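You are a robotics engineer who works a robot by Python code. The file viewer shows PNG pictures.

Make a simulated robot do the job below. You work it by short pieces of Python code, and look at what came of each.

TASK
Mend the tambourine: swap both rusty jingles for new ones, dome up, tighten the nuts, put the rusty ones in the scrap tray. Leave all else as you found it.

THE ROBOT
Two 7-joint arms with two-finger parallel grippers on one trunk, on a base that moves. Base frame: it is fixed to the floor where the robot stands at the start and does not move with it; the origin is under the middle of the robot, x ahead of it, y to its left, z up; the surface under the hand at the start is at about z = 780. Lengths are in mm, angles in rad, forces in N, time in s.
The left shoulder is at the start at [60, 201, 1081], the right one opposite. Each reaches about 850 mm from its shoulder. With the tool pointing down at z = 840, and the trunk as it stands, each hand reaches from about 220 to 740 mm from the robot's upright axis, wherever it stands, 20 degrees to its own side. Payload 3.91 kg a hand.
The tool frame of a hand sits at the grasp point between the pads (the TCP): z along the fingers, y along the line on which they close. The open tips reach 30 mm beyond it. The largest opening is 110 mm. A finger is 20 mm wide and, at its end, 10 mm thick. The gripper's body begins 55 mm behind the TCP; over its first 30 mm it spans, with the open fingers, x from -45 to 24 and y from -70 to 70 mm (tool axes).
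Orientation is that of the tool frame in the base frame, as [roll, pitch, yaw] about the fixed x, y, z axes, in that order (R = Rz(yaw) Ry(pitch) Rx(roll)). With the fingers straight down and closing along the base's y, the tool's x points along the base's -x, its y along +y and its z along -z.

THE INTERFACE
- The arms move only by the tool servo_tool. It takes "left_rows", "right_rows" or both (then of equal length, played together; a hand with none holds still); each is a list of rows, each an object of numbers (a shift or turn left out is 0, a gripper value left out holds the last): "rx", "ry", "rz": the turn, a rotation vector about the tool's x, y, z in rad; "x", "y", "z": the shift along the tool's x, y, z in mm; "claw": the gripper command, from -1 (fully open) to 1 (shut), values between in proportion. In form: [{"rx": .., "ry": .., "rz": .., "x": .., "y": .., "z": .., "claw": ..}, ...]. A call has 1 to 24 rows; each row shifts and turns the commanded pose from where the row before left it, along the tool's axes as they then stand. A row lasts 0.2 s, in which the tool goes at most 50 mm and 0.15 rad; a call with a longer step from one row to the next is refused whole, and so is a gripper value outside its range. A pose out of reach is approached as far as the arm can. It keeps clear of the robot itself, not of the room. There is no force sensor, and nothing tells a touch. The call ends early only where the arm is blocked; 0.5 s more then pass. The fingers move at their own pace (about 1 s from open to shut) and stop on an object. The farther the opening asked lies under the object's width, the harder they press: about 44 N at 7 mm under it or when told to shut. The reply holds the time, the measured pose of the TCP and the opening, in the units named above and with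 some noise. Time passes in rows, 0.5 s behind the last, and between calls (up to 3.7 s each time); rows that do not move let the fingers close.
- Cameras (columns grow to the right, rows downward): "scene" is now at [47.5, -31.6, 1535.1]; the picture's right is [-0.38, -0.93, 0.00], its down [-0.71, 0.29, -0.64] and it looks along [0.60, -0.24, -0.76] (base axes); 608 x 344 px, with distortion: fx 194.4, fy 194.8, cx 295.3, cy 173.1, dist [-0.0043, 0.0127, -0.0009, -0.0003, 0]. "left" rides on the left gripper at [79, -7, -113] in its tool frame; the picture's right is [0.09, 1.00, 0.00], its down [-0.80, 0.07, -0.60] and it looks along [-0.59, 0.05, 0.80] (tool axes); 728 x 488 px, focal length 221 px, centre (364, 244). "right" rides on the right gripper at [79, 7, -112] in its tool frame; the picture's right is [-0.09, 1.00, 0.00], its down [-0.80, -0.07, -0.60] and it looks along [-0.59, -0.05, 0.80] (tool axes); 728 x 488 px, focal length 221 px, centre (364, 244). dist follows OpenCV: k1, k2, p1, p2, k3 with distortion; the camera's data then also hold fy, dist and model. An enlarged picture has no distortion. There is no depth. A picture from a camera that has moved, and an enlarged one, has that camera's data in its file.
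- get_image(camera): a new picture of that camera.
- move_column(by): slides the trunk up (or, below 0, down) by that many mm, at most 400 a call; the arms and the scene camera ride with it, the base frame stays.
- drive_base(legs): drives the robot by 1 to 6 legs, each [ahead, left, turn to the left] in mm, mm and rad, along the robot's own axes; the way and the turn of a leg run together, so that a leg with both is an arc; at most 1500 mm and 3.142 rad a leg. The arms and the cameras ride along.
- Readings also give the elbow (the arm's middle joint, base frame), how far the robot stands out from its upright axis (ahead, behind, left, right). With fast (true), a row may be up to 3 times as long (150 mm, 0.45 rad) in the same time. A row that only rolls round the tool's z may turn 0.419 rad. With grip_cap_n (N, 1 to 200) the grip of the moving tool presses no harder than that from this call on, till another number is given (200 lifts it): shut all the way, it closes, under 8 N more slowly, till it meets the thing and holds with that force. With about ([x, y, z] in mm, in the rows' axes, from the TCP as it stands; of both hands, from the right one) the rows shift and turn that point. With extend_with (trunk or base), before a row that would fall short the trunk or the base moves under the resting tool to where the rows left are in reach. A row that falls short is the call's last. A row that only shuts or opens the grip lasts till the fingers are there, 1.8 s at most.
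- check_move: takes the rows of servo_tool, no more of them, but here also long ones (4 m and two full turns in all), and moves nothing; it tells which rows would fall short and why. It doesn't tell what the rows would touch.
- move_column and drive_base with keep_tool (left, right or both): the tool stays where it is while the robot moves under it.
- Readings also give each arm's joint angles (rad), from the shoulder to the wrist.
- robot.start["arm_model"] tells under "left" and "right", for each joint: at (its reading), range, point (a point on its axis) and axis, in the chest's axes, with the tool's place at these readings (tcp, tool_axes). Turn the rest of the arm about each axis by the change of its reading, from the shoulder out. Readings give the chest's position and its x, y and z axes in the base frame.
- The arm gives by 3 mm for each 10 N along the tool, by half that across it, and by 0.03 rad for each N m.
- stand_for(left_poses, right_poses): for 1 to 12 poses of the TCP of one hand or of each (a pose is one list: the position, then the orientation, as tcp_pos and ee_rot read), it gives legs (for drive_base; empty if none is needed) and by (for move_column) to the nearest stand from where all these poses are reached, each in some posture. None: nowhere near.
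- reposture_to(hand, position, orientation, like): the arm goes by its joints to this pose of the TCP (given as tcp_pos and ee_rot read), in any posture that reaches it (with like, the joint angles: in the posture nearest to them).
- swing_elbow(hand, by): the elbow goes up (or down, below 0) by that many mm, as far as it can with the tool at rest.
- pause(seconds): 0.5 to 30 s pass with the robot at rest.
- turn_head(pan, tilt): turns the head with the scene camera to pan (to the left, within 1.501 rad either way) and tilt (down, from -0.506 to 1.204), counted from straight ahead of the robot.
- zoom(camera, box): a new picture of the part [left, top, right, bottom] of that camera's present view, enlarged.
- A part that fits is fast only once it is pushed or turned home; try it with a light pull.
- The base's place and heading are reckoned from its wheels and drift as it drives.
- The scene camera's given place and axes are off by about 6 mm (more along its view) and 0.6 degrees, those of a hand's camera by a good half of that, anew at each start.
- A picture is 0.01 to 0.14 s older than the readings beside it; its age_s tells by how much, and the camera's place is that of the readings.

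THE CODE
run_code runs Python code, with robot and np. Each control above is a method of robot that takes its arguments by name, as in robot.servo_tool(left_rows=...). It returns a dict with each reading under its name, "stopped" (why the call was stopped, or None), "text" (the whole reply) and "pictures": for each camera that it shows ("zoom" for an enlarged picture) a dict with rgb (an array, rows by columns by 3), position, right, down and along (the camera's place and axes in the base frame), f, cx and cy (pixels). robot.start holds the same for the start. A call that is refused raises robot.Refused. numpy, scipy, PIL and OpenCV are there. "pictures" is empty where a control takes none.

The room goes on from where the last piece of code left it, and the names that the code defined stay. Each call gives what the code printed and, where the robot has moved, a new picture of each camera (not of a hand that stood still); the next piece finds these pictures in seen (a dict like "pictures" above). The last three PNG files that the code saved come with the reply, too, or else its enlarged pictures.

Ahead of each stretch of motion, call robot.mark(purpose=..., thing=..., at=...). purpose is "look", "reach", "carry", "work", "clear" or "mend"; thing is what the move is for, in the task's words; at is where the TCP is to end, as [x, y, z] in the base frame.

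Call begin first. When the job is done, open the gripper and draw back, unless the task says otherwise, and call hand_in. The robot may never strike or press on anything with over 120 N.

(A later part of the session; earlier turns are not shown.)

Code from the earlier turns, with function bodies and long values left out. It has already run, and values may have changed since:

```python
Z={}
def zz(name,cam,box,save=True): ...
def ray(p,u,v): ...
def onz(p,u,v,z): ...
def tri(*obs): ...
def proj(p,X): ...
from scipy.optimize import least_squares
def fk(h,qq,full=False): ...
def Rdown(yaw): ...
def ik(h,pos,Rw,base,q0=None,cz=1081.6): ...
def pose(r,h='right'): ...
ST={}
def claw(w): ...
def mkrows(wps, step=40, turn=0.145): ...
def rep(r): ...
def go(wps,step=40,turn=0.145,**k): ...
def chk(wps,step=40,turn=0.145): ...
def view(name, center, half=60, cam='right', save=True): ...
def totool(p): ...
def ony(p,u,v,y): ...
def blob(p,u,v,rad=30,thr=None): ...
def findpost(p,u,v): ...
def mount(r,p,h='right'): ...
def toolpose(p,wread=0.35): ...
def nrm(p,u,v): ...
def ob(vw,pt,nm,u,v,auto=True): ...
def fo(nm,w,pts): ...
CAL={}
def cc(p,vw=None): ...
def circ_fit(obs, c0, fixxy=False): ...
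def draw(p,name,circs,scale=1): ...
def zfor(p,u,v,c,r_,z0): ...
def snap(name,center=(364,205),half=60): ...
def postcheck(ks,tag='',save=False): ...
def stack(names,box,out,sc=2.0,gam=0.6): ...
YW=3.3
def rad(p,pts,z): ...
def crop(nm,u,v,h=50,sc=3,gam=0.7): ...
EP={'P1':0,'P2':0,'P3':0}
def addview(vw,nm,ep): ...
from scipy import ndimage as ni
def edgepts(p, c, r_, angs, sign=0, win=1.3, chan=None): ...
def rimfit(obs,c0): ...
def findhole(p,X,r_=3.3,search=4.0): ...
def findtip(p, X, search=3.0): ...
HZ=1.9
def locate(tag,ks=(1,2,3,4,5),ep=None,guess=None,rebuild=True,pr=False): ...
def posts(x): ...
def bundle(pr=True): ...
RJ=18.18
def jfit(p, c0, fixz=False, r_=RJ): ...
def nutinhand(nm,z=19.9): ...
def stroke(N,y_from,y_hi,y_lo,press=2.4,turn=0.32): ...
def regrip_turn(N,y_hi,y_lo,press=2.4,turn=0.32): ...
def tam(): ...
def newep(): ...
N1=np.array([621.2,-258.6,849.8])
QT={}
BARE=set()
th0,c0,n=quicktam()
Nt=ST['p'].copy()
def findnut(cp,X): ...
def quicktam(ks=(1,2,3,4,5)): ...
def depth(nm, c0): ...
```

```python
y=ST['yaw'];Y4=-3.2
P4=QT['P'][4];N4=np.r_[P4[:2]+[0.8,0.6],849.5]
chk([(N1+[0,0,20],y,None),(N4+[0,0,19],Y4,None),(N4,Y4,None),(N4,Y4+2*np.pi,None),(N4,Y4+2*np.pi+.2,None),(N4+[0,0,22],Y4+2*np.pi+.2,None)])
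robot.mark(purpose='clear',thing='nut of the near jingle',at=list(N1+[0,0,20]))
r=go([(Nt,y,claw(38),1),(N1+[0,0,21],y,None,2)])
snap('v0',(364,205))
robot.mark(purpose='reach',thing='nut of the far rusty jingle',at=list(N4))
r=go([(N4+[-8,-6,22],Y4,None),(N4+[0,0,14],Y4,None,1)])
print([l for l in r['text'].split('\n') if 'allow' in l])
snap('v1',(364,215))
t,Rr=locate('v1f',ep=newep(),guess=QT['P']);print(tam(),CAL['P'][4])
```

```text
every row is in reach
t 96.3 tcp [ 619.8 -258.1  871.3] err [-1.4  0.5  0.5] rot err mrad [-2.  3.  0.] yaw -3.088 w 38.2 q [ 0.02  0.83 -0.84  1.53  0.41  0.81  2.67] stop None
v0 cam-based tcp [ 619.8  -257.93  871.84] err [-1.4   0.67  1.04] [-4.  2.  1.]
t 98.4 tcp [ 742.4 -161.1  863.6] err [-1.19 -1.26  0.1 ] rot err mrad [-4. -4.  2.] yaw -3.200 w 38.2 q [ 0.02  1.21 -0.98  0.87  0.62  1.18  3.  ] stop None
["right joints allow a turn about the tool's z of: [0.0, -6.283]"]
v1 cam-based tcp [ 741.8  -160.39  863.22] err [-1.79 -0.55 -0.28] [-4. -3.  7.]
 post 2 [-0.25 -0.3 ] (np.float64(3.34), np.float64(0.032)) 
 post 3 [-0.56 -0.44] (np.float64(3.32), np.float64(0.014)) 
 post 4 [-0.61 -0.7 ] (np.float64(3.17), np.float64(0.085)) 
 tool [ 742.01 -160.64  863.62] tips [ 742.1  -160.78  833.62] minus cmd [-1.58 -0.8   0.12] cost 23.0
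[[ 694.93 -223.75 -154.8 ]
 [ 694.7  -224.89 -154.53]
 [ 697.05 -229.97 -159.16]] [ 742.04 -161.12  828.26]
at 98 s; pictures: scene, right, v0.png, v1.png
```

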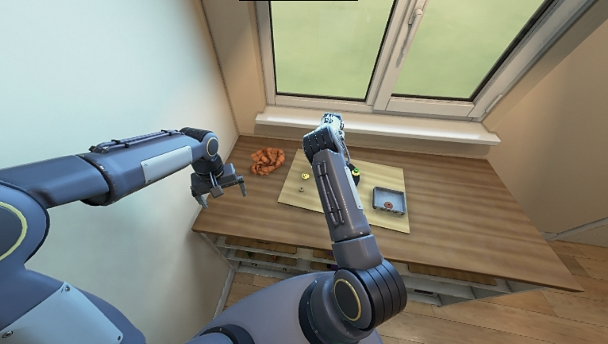

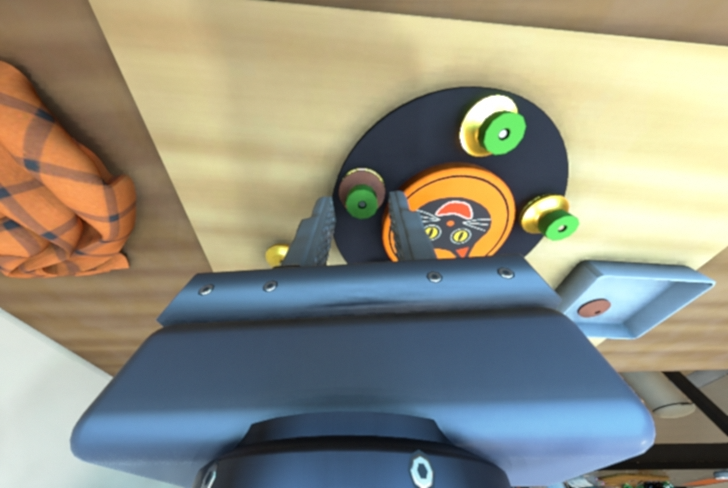

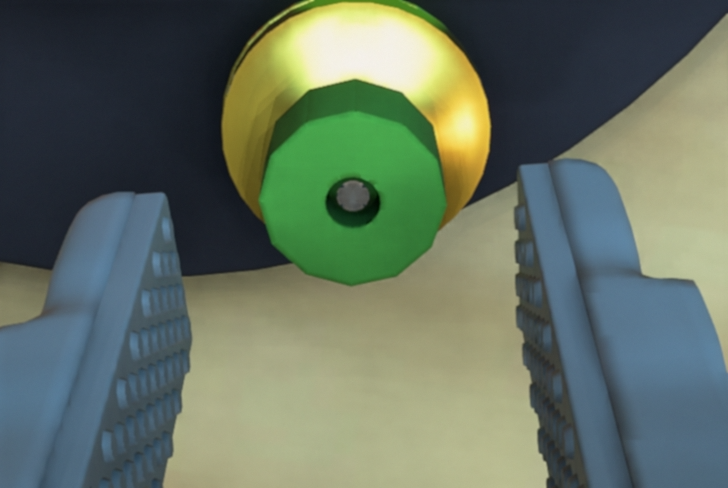

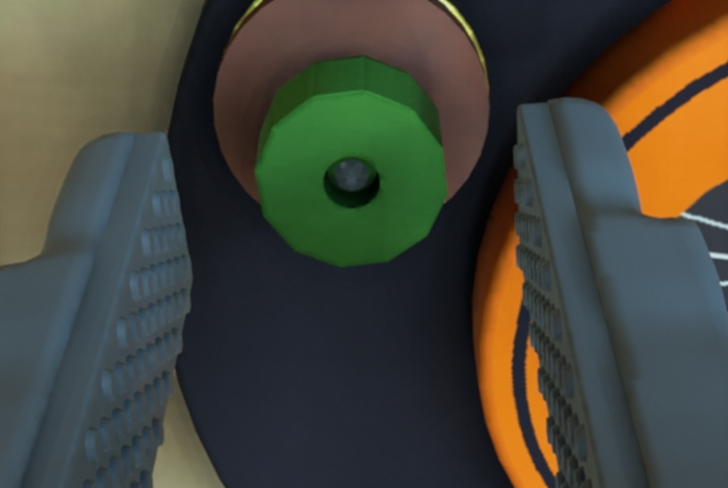

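```python
Ys=-3.1;N4=np.array([743.4,-160.4,850.0])
r=go([(N4,Ys,None,2),(N4,Ys,1.0,1)])
snap('v2',(364,215))
robot.mark(purpose='work',thing='nut of the far rusty jingle',at=list(N4))
r=go([(N4-[0,0,0.6],Ys+0.14,None,1),(N4-[0,0,0.6],Ys+2*np.pi,None,20)],turn=0.419)
print([l for l in r['text'].split('\n') if 'allow' in l])
snap('v3',(364,215))
QT['P']=None;print(quicktam())
print([(n,depth(n,z)) for n,z in [('v2',20),('v3',20)]])
stack(['q1','v2','q4','v3'],(305,180,385,280),'cmp',4.0)
```

```text
t 99.9 tcp [ 741.5 -160.9  851.3] err [-1.9 -0.5  1.3] rot err mrad [-5.  2.  5.] yaw -3.100 w 20.5 q [ 0.04  1.22 -0.96  0.86  0.61  1.16  2.91] stop None
v2 cam-based tcp [ 742.64 -161.93  850.71] err [-0.76 -1.53  0.71] [-2.  3.  6.]
t 104.5 tcp [ 742.6 -161.3  851.1] err [-0.8 -0.9  1.7] rot err mrad [-1.  4.  2.] yaw 3.183 w 20.4 q [ 0.44  1.08  0.17  0.85 -0.52  1.14 -2.91] stop None
["right joints allow a turn about the tool's z of: [6.283, -0.175]"]
v3 cam-based tcp [ 744.49 -162.29  851.56] err [ 1.09 -1.89  2.16] [0. 3. 4.]
(np.float64(-3.114569466937427), array([ 698.63, -231.02]), 2)
[('v2', np.float64(2.22)), ('v3', np.float64(2.83))]
at 105 s; pictures: scene, right, v2.png, v3.png, cmp.png
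```

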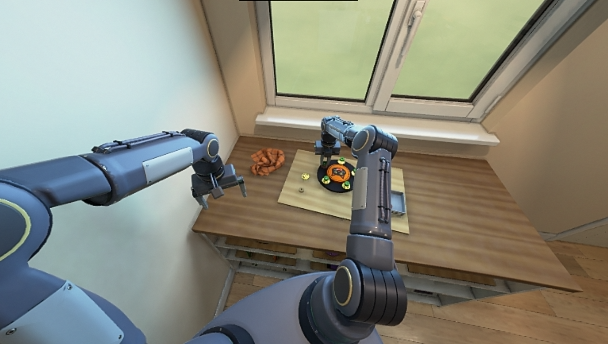

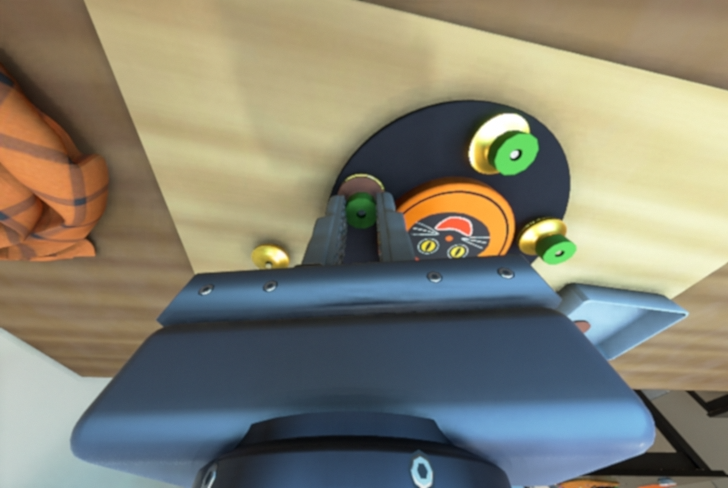

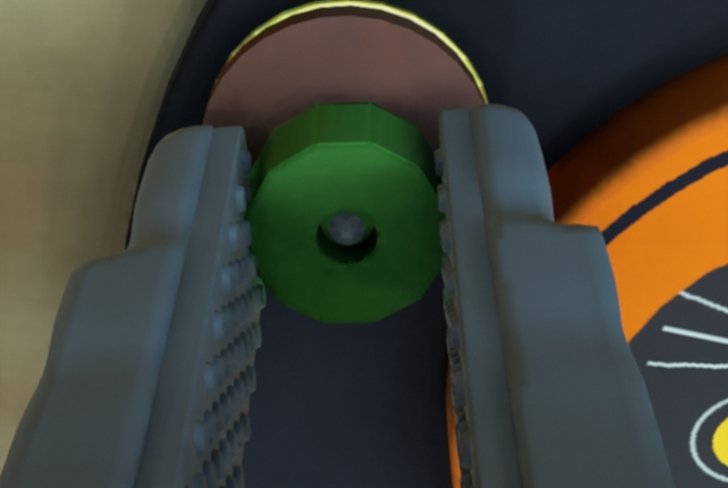

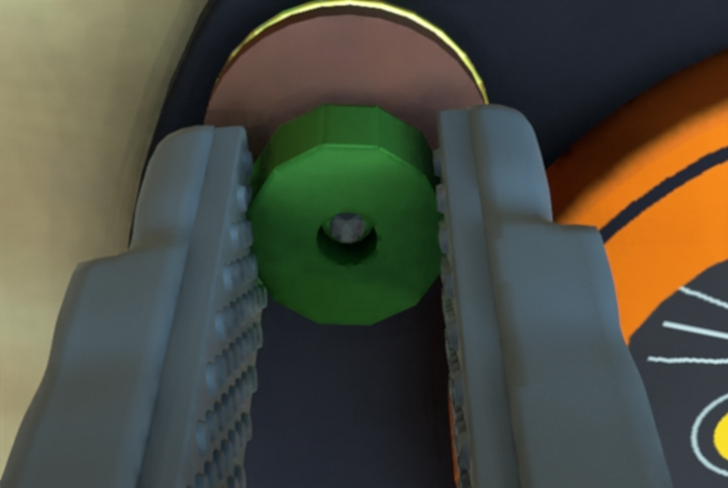

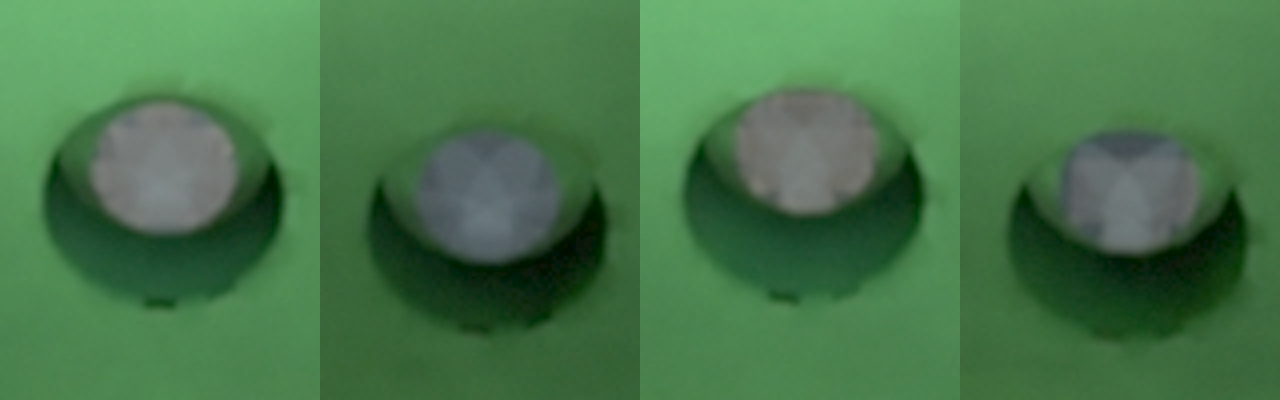

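```python
r=regrip_turn(N4+[0,0,1.2],Ys,Ys+2*np.pi,press=0.3)
Ye=Ys+2*np.pi+0.15
r=regrip_turn(N4+[0,0,2.4],Ys,Ye,press=0.3)
snap('v4',(364,215))
r=go([(N4+[0,0,7],Ye,None,1)])
snap('v5',(364,215))
stack(['v2','v3','v4','v5'],(305,180,385,280),'cmp',4.0)
```

```text
t 109.7 tcp [ 742.9 -162.4  850.1] err [-0.5 -2.  -1.1] rot err mrad [2. 2. 2.] yaw -3.100 w 20.4 q [ 0.05  1.22 -0.93  0.86  0.59  1.15  2.92] stop None
t 114.3 tcp [ 742.6 -162.7  852.1] err [-0.8 -2.3  1.2] rot err mrad [-4.  2.  4.] yaw 3.183 w 20.4 q [ 0.43  1.07  0.15  0.85 -0.51  1.14 -2.91] stop None
t 120.0 tcp [ 742.5 -162.2  852.2] err [-0.9 -1.8 -0.2] rot err mrad [ 3.  3. -5.] yaw -3.100 w 20.4 q [ 0.05  1.22 -0.93  0.85  0.59  1.16  2.92] stop None
t 125.0 tcp [ 742.6 -161.8  854.7] err [-0.8 -1.4  2.6] rot err mrad [3. 6. 4.] yaw 3.333 w 20.4 q [ 0.48  1.08  0.27  0.85 -0.62  1.17 -3.02] stop None
v4 cam-based tcp [ 742.32 -161.79  854.77] err [-1.08 -1.39  2.67] [1. 3. 5.]
t 125.6 tcp [ 743.  -160.7  859.4] err [-0.4 -0.3  2.4] rot err mrad [ 1.  2. -1.] yaw 3.333 w 20.4 q [ 0.48  1.07  0.27  0.86 -0.62  1.17 -3.01] stop None
v5 cam-based tcp [ 743.2  -161.52  857.67] err [-0.2  -1.12  0.67] [2. 6. 1.]
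at 126 s; pictures: scene, right, v4.png, v5.png, cmp.png
```

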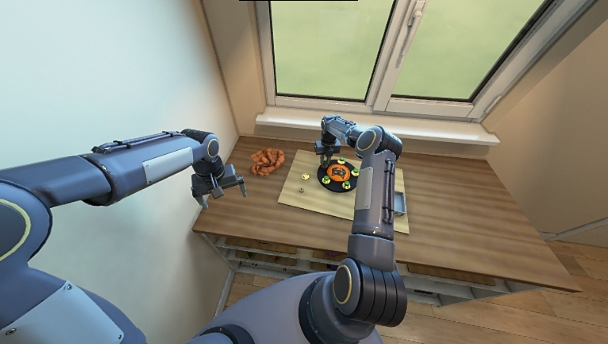

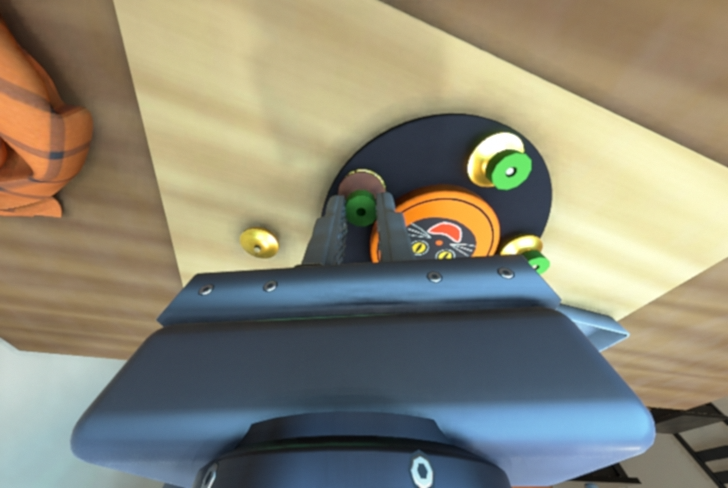

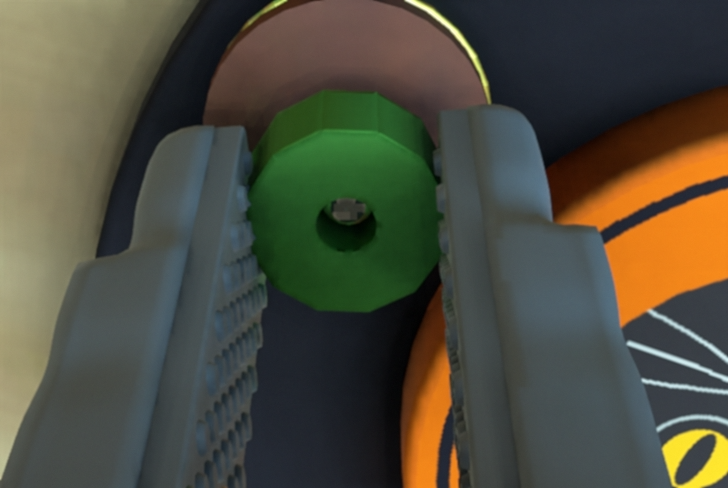

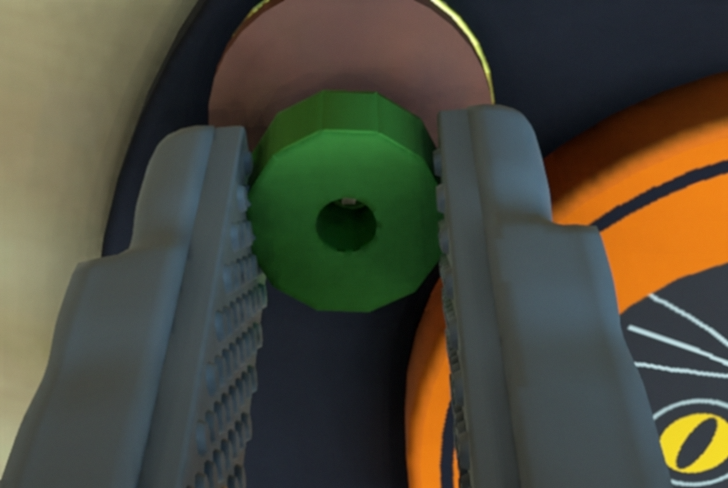

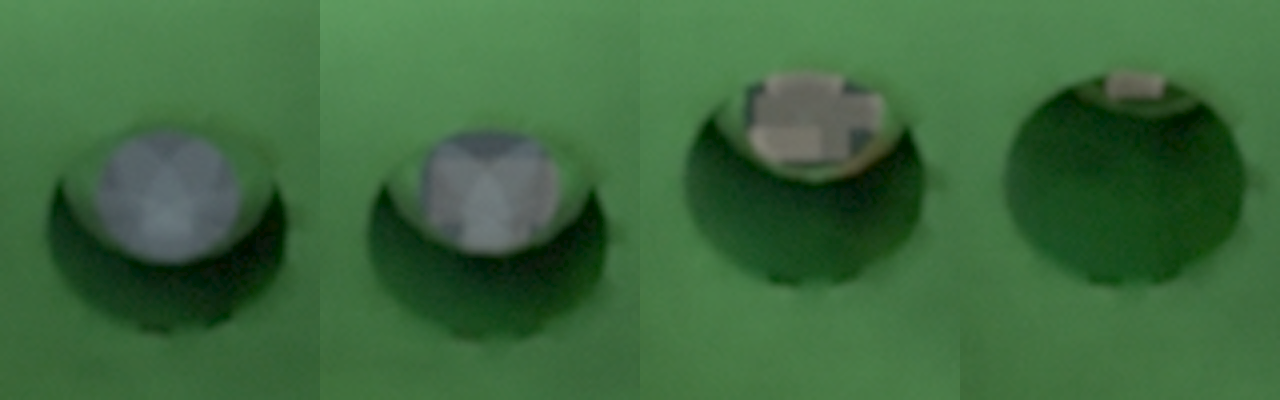

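```python
NP=np.array([743.0,-75.0,820.3]);YN=2.35
chk([(N4+[0,0,23],Ye,None),(NP+[0,0,45],YN+.1,None),(NP,YN,None)])
robot.mark(purpose='carry',thing='nut of the far rusty jingle',at=list(NP))
r=go([(N4+[0,0,22],Ye,None,2),(NP+[0,-15,42],YN+0.28,None),(NP+[0,0,8],YN,None,2),(NP,YN,None,2)])
snap('w2',(364,215))
BARE={4}
print(QT['P'])
t,Rr=locate('w2f',ep=newep(),guess=QT['P']);print(tam(),CAL['P'][4])
```

```text
every row is in reach
t 128.2 tcp [741.2 -76.3 821.8] err [-1.8 -1.3  1.5] rot err mrad [-1.  3.  5.] yaw 2.350 w 20.4 q [ 0.29  1.21  0.1   0.76 -0.49  1.13 -1.97] stop None
w2 cam-based tcp [742.12 -76.21 821.12] err [-0.88 -1.21  0.82] [-1.  3.  6.]
{1: array([ 621.97, -260.83,  828.26]), 2: array([ 703.29, -313.14,  828.26]), 3: array([ 778.17, -251.97,  828.26]), 4: array([ 743.14, -161.85,  828.26]), 5: array([ 646.6 , -167.32,  828.26])}
 post 4 [0.65 0.15]  
 post 5 [ 0.66 -0.03] (np.float64(3.36), np.float64(0.018)) 
 tool [741.8  -76.24 821.36] tips [741.7  -76.27 791.36] minus cmd [-1.2  -1.24  1.06] cost 23.0
[[ 694.7  -224.89 -154.53]
 [ 697.05 -229.97 -159.16]
 [ 699.41 -230.95 -158.65]] [ 743.79 -161.7   828.26]
at 128 s; pictures: scene, right, w2.png
```

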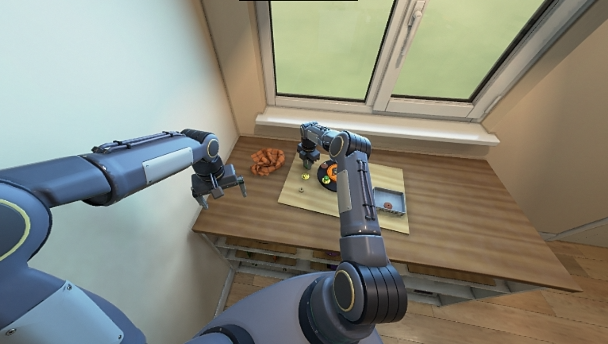

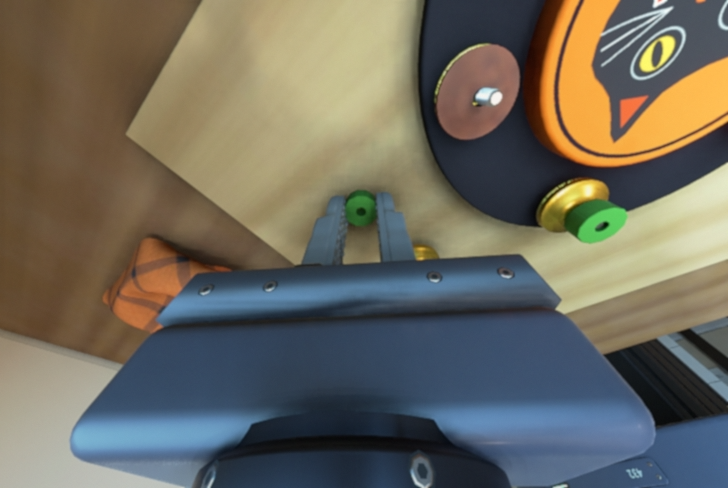

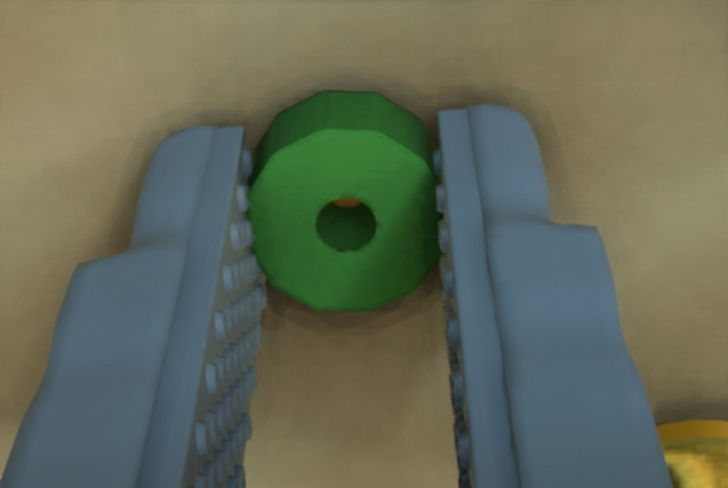

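```python
robot.mark(purpose='clear',thing='nut of the far rusty jingle',at=list(NP+[0,0,30]))
r=go([(NP,YN,claw(46),1),(NP+[0,0,28],YN,None,1)])
snap('w3',(364,205))
U=cc(Z['w3']);NUT2,r_,e=findhole(U,np.array([742.,-76.5,800.7]));print('nut',NUT2,r_,e)
YJ=1.25;J4=np.r_[CAL['P'][4][:2]+[1.0,1.0],843.0]
robot.mark(purpose='reach',thing='far rusty jingle',at=[J4[0],J4[1],837])
r=go([(NP+[0,-25,44],YN-0.43,claw(48),3),(J4+[0,0,21],YJ+0.1,None),(J4,YJ,None,2)])
snap('w4',(364,205))
t,Rr=locate('w4f');print(CAL['P'][4])
W4=cc(Z['w4'],'w4f');c=np.r_[CAL['P'][4][:2],809.5]
az=np.arctan2(*(W4['position']-c)[1::-1]);pts=edgepts(W4,c,18.15,az+np.radians(np.arange(90,271,5)),win=1.2,chan=(1,0,0));print(rad(W4,pts,809.5))
```

```text
t 129.5 tcp [741.8 -76.7 850. ] err [-1.2 -1.7  1.7] rot err mrad [-1.  4. -5.] yaw 2.350 w 46.3 q [ 0.28  1.16  0.11  0.77 -0.48  1.17 -1.96] stop None
w3 cam-based tcp [743.11 -76.6  848.62] err [ 0.11 -1.6   0.32] [-1.  4. -3.]
nut [743.94 -77.03 800.7 ] 3.324172804106314 0.018157023514144388
t 131.7 tcp [ 744.8 -160.8  843.7] err [ 0.01 -0.1   0.7 ] rot err mrad [-1.  2.  1.] yaw 1.250 w 48.1 q [ 0.35  1.09 -0.07  0.84 -0.3   1.09 -1.06] stop None
w4 cam-based tcp [ 744.96 -160.43  841.81] err [ 0.17  0.27 -1.19] [-0.  3. -0.]
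 post 3 [-0.16  1.15] (np.float64(3.32), np.float64(0.01)) 
 post 4 [0.35 0.65]  
 post 5 [0.81 0.99] (np.float64(3.33), np.float64(0.019)) 
 tool [ 744.71 -161.02  843.12] tips [ 744.65 -161.05  813.12] minus cmd [-0.08 -0.32  0.12] cost 26.7
[ 744.04 -161.22  828.42]
Traceback (most recent call last):
  File "code62", line 12, in <module>
    az=np.arctan2(*(W4['position']-c)[1::-1]);pts=edgepts(W4,c,18.15,az+np.radians(np.arange(90,271,5)),win=1.2,chan=(1,0,0));print(rad(W4,pts,809.5))
                                                                                                                                    ~~~^^^^^^^^^^^^^^
  File "code36", line 6, in rad
    s=least_squares(lambda x:np.linalg.norm(X-x[:2],axis=1)-x[2],np.r_[X.mean(0),5]);return s.x
ValueError: Initial guess is outside of provided bounds
at 132 s; pictures: scene, right, w3.png, w4.png
```

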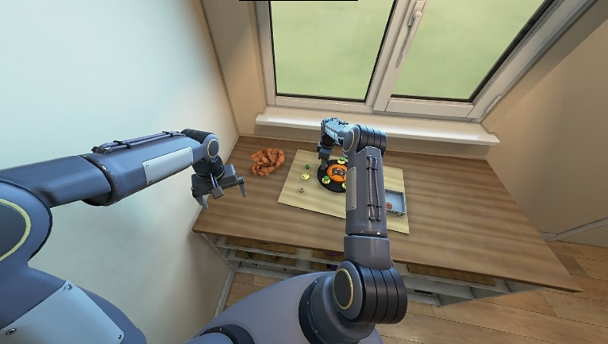

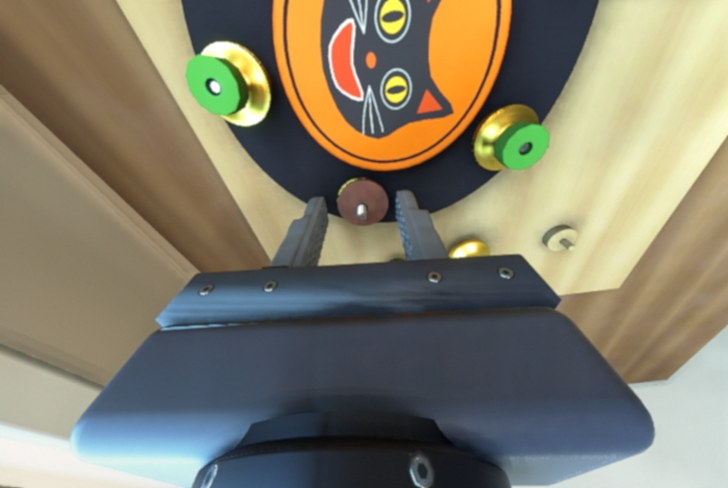

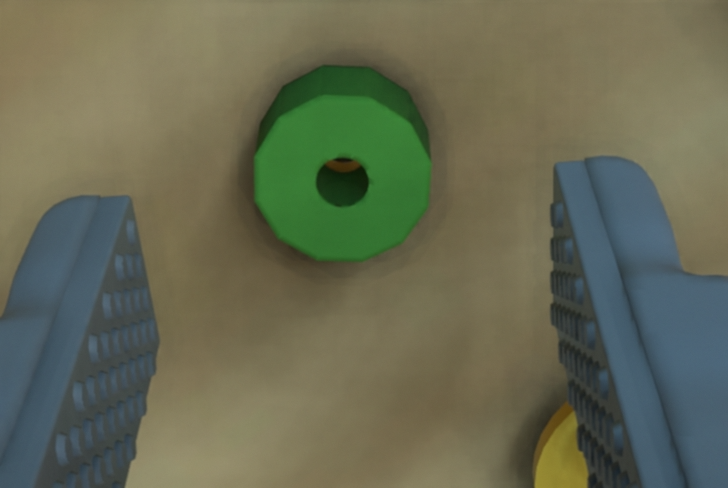

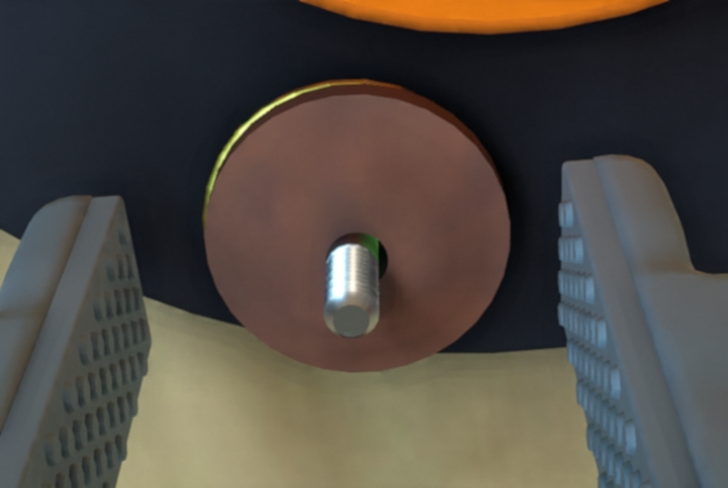

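```python
_e0=edgepts
def edgepts(*a,**k):
    with np.errstate(all='ignore'): o=_e0(*a,**k)
    return o[np.isfinite(o).all(1)] if len(o) else o
J4=np.array([744.0,-160.8,837.2])
r=go([(J4,YJ,claw(45),2)])
t,Rr=locate('w5f');tipz=(t+30*Rr[:,2])[2];dz=tipz-(CAL['P'][4][2]-18.75);print('tips under rim top',-dz)
if -2.7<dz<-1.3:
    r=go([(J4,YJ,1.0,1)],grip_cap_n=15)
    snap('w5',(364,205))
    if 31<r['right_width']<38:
        robot.mark(purpose='carry',thing='far rusty jingle',at=[578,-448,821])
        r=go([(J4+[0,0,9],YJ,None,2)])
        snap('w6',(364,205))
```

```text
t 132.6 tcp [ 743.4 -162.1  836.9] err [-0.6 -1.3 -0.3] rot err mrad [ 2. -3. -1.] yaw 1.250 w 45.6 q [ 0.36  1.09 -0.07  0.86 -0.3   1.07 -1.06] stop None
 post 3 [ 0.5  -1.56] (np.float64(3.32), np.float64(0.015)) 
 post 4 [ 1.   -1.85]  
 post 5 [ 0.86 -1.73] (np.float64(3.34), np.float64(0.019)) 
 tool [ 742.94 -161.74  837.36] tips [ 743.09 -161.72  807.36] minus cmd [-1.06 -0.94  0.16] cost 36.8
tips under rim top 2.4018669338953487
t 134.0 tcp [ 742.8 -161.8  837.7] err [-1.2 -1.   0.5] rot err mrad [ 1.  0. -0.] yaw 1.250 w 36.3 q [ 0.36  1.09 -0.07  0.85 -0.3   1.08 -1.06] stop None
w5 cam-based tcp [ 743.35 -161.79  836.81] err [-0.65 -0.99 -0.39] [ 2.  1. -0.]
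t 134.8 tcp [ 742.8 -161.8  846.7] err [-1.2 -1.   0.5] rot err mrad [ 2.  2. -2.] yaw 1.250 w 35.9 q [ 0.35  1.08 -0.07  0.86 -0.3   1.09 -1.06] stop None
w6 cam-based tcp [ 742.39 -162.65  847.16] err [-1.61 -1.85  0.96] [1. 0. 2.]
at 135 s; pictures: scene, right, w5.png, w6.png
```

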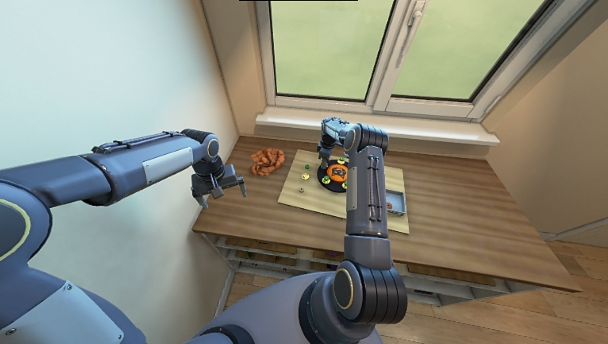

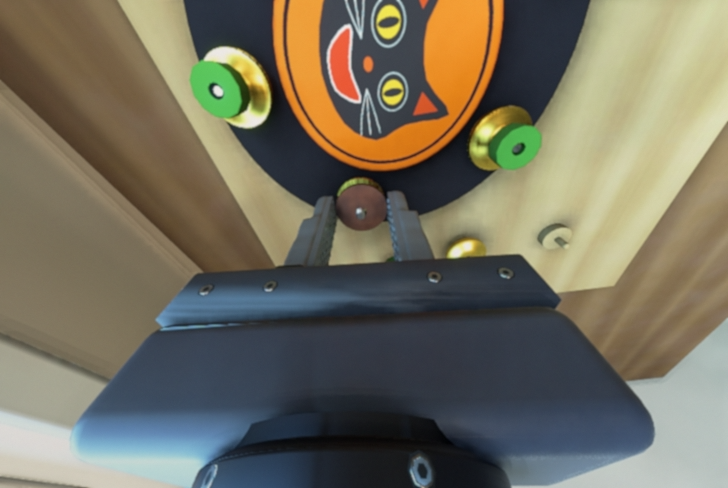

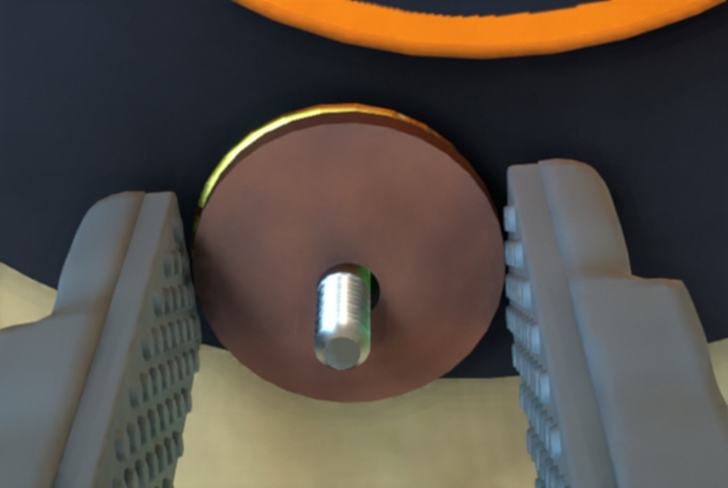

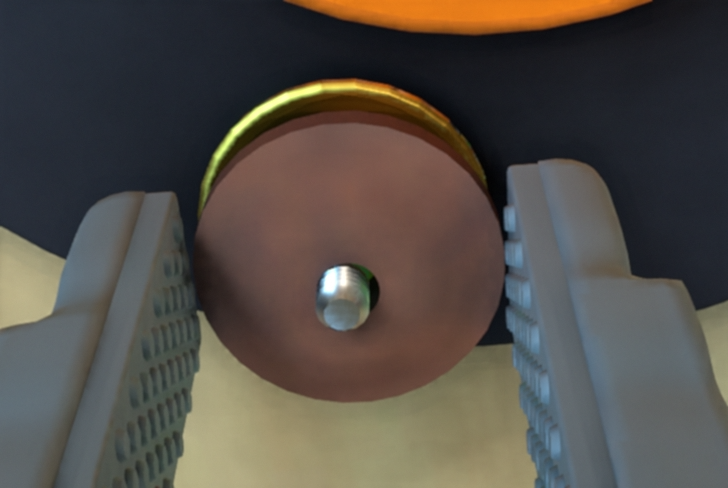

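```python
TB=np.array([578.5,-447.5,820.5]);YT=0.1
r=go([(J4+[0,0,30],YJ,None,2),(J4+[-18,-30,42],YJ-0.14,None,1),(TB+[10,22,48],YT+0.05,None),(TB+[0,0,16],YT,None,1),(TB,YT,None,2)])
snap('x1',(364,205),90)
```

```text
t 137.9 tcp [ 576.8 -448.   822.9] err [-1.7 -0.5  2.4] rot err mrad [-1.  4.  3.] yaw 0.100 w 35.9 q [ 0.8   0.73 -0.27  1.41 -0.02  0.72 -0.62] stop None
x1 cam-based tcp [ 574.67 -448.07  823.95] err [-3.83 -0.57  3.45] [1. 3. 4.]
at 138 s; pictures: scene, right, x1.png
```

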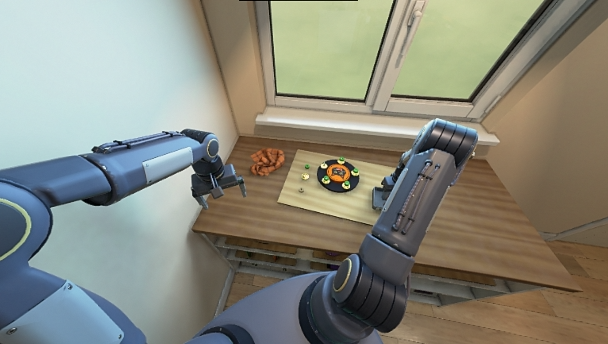

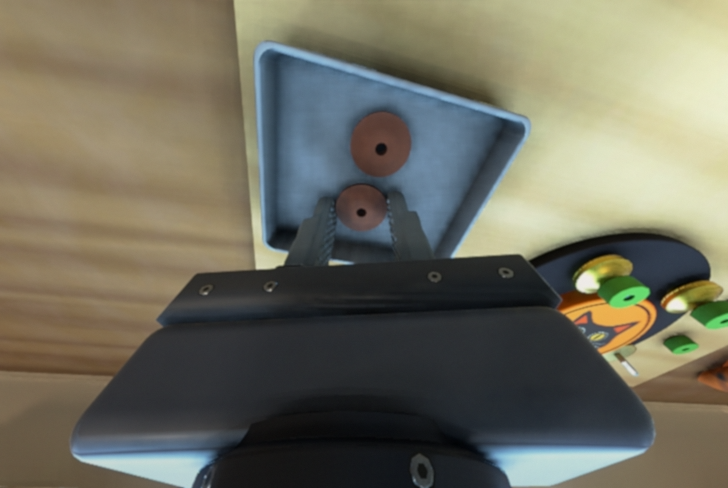

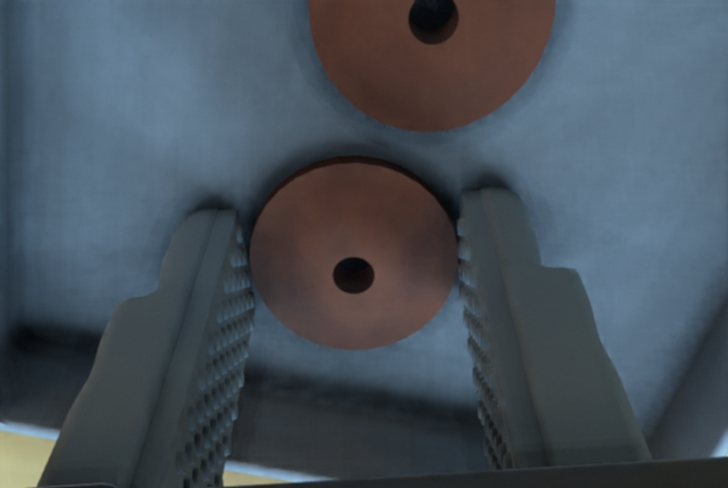

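```python
robot.mark(purpose='clear',thing='far rusty jingle',at=list(TB+[2,8,48]))
r=go([(TB,YT,claw(47),1),(TB+[2,8,48],YT,None,2)])
snap('x2',(364,170),90)
JBp=np.array([677.2,-67.8,832.0])
robot.mark(purpose='reach',thing='second new jingle',at=[676,-68.5,824])
r=go([(TB+[10,45,56],YT+0.1,None,1),(JBp+[-6,-28,42],YJ-0.05,None),(JBp+[0,-3,14],YJ,None,1),(JBp,YJ,None,1)])
snap('x3',(364,205))
X3=cc(Z['x3']);t,Rr=X3['tool'];cb,e=jfit(X3,[676.1,-68.5,796.8]);print('jingle',cb,e,'tool',t,'d',cb-t)
```

```text
t 139.1 tcp [ 578.9 -439.6  868.8] err [-1.6 -0.1  0.3] rot err mrad [-1.  4.  3.] yaw 0.100 w 46.9 q [ 0.74  0.63 -0.29  1.44 -0.04  0.81 -0.59] stop None
x2 cam-based tcp [ 577.58 -438.75  869.69] err [-2.92  0.75  1.19] [-0.  4.  6.]
t 141.8 tcp [675.1 -67.8 832.3] err [-2.1  0.   0.3] rot err mrad [1. 0. 2.] yaw 1.250 w 46.9 q [ 0.18  1.01 -0.07  1.18 -0.36  0.9  -0.8 ] stop None
x3 cam-based tcp [674.99 -67.83 831.49] err [-2.21 -0.03 -0.51] [ 3. -1.  3.]
jingle [676.16 -68.44 795.73] 0.02666780094813248 tool [675.03 -67.82 831.78] d [  1.14  -0.62 -36.05]
at 142 s; pictures: scene, right, x2.png, x3.png
```

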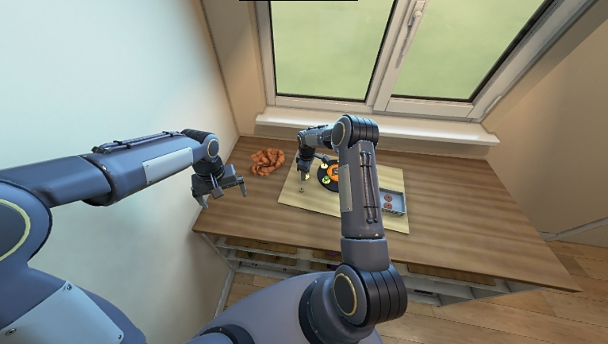

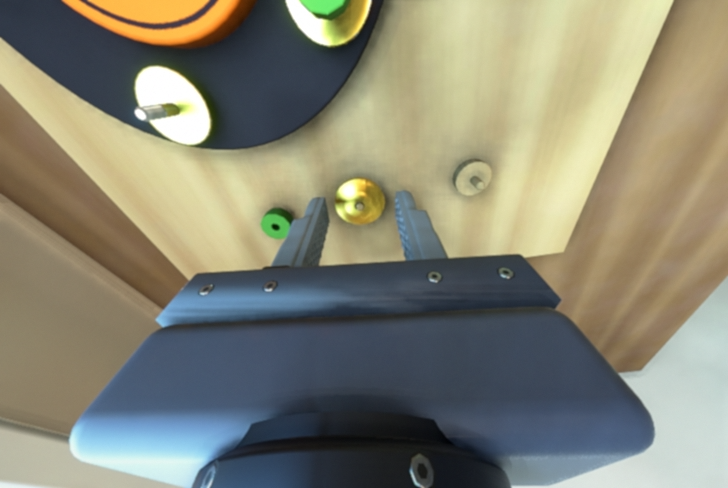

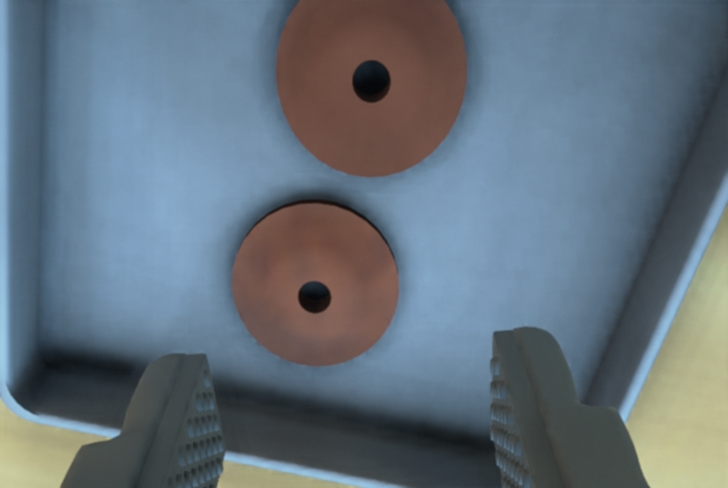

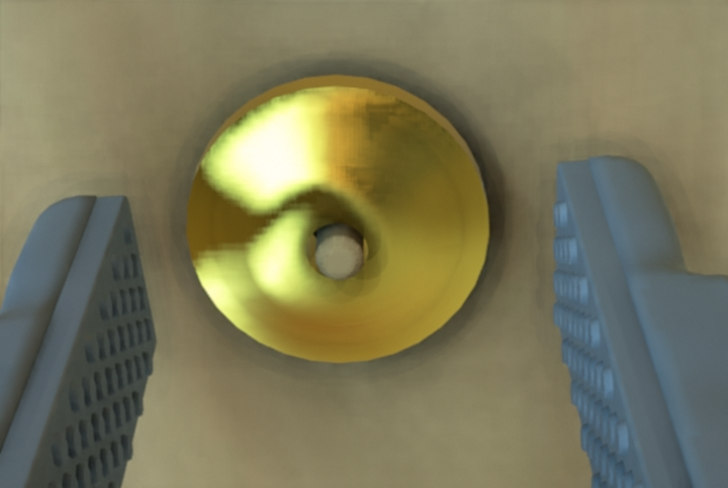

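```python
JBp=np.array([678.2,-68.4,823.0])
r=go([(JBp,YJ,claw(44),2),(JBp,YJ,1.0,1),(JBp,YJ,1.0,1)],grip_cap_n=15)
snap('x4',(364,205))
if 31<r['right_width']<38:
    robot.mark(purpose='carry',thing='second new jingle',at=[744,-161.5,837])
    H4=np.array([744.6,-160.6,862.8])
    r=go([(JBp+[0,0,16],YJ,None,2),(JBp+[12,-16,45],YJ,None,1),(H4+[-4,6,7],YJ,None),(H4,YJ,None,1)])
    snap('x5',(364,205))
    t,Rr=locate('x5f',ks=(3,5),ep=newep())
    T4=cc(Z['x4']);t4,R4=T4['tool'];cj,e=jfit(T4,t4+R4@[0,0,26.8]);inh=R4.T@(cj-t4);print('in hand',inh,e)
    T5=cc(Z['x5'],'x5f');cj=t+Rr@inh;print('jingle rim centre',cj,'post',CAL['P'][4],'off',(cj-CAL['P'][4])[:2])
    low=np.r_[CAL['P'][4][:2],806.3];az=np.arctan2(*(T5['position']-low)[1::-1])
    pts=edgepts(T5,low,18.1,az+np.radians(np.arange(-70,71,5)),win=1.5,chan=(1,1,0));print('lower',rad(T5,pts,806.3))
    draw(T5,'chk',[(cj,RJ,(0,0,255)),(cj+[0,0,5.3],3.65,(0,0,255)),(low,18.1,(255,0,0))],2)
```

```text
t 143.8 tcp [676.2 -69.7 823.8] err [-2.  -1.3  0.8] rot err mrad [ 2. -1.  2.] yaw 1.250 w 36.1 q [ 0.19  1.03 -0.07  1.18 -0.36  0.89 -0.8 ] stop None
x4 cam-based tcp [675.89 -69.68 822.92] err [-2.31 -1.28 -0.08] [ 4. -2.  0.]
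t 145.6 tcp [ 742.4 -160.2  865.6] err [-2.2  0.4  2.8] rot err mrad [-1.  1. -0.] yaw 1.250 w 36.1 q [ 0.35  1.05 -0.04  0.86 -0.33  1.12 -1.04] stop None
x5 cam-based tcp [ 743.02 -160.43  864.85] err [-1.58  0.17  2.05] [-2.  0. -0.]
 post 3 [-1.03  1.17] (np.float64(3.34), np.float64(0.014)) 
 post 5 [-1.58  1.17] (np.float64(3.34), np.float64(0.026)) 
 tool [ 742.81 -160.35  864.75] tips [ 742.8  -160.4   834.75] minus cmd [-1.79  0.25  1.95] cost 37.1
in hand [ 0.01 -0.07 26.62] 0.04139247516992839
jingle rim centre [ 742.87 -160.42  838.13] post [ 742.9  -160.67  828.53] off [-0.03  0.25]
lower [ 742.65 -160.97   17.82]
at 146 s; pictures: scene, right, x4.png, x5.png, chk.png
```

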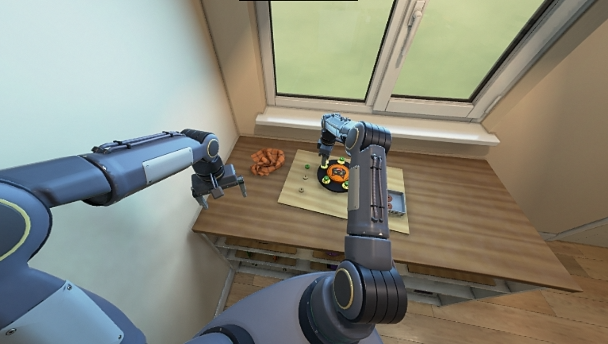

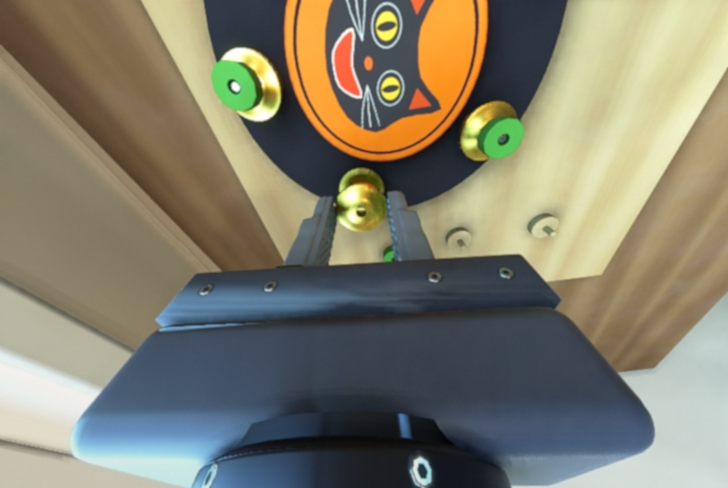

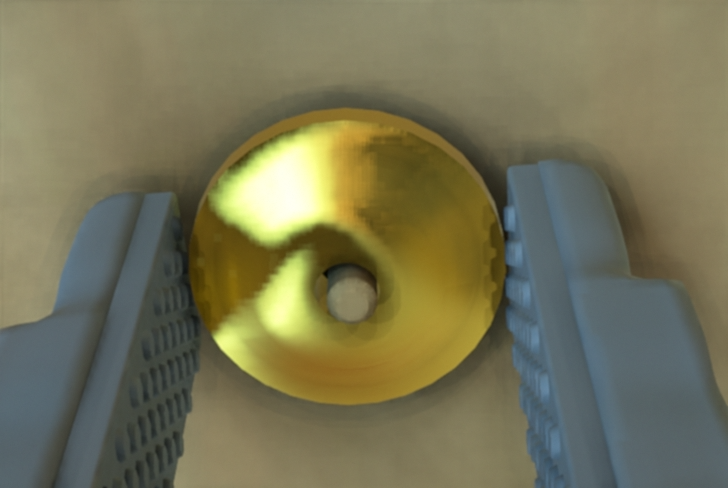

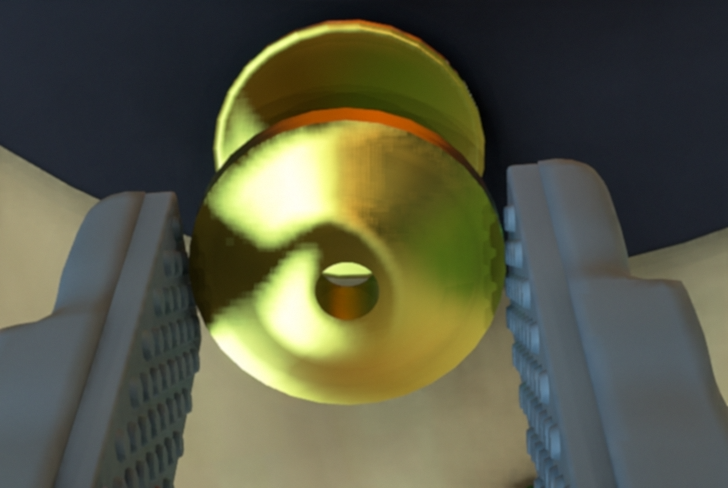

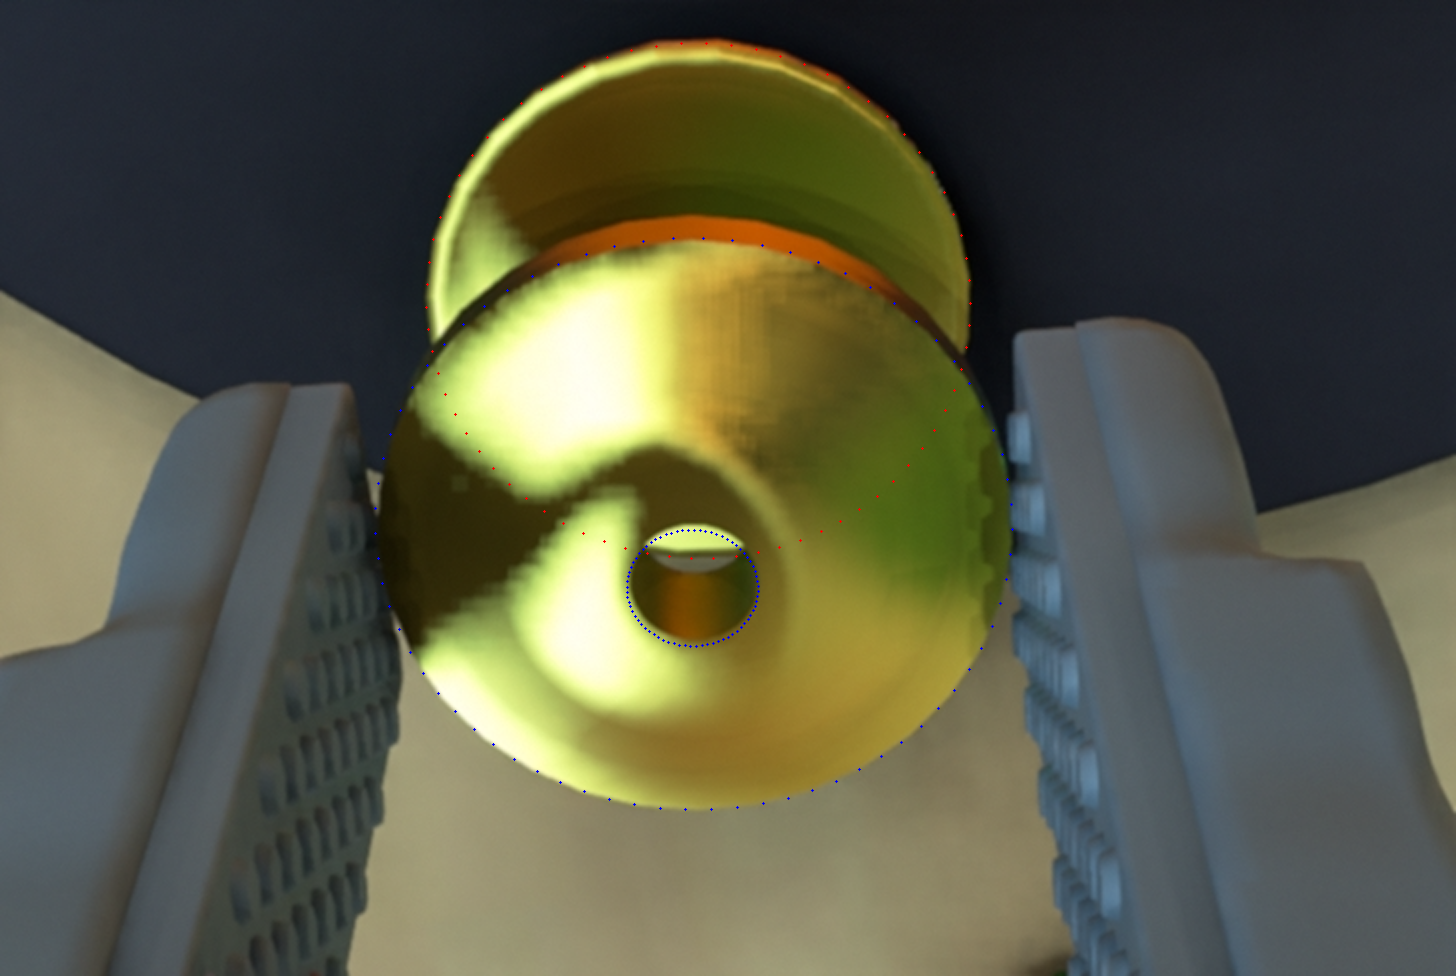

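```python
H4=np.array([744.3,-160.4,860.0])
r=go([(H4,YJ,None,1),(H4+[0,0,-13],YJ,None,4)])
snap('x6',(364,205))
```

```text
t 146.8 tcp [ 743.5 -161.3  848.1] err [-0.8 -0.9  1.1] rot err mrad [-3.  2. -0.] yaw 1.250 w 36.1 q [ 0.36  1.08 -0.04  0.85 -0.33  1.1  -1.04] stop None
x6 cam-based tcp [ 743.76 -162.11  848.17] err [-0.54 -1.71  1.17] [-4. -1. -1.]
at 147 s; pictures: scene, right, x6.png
```

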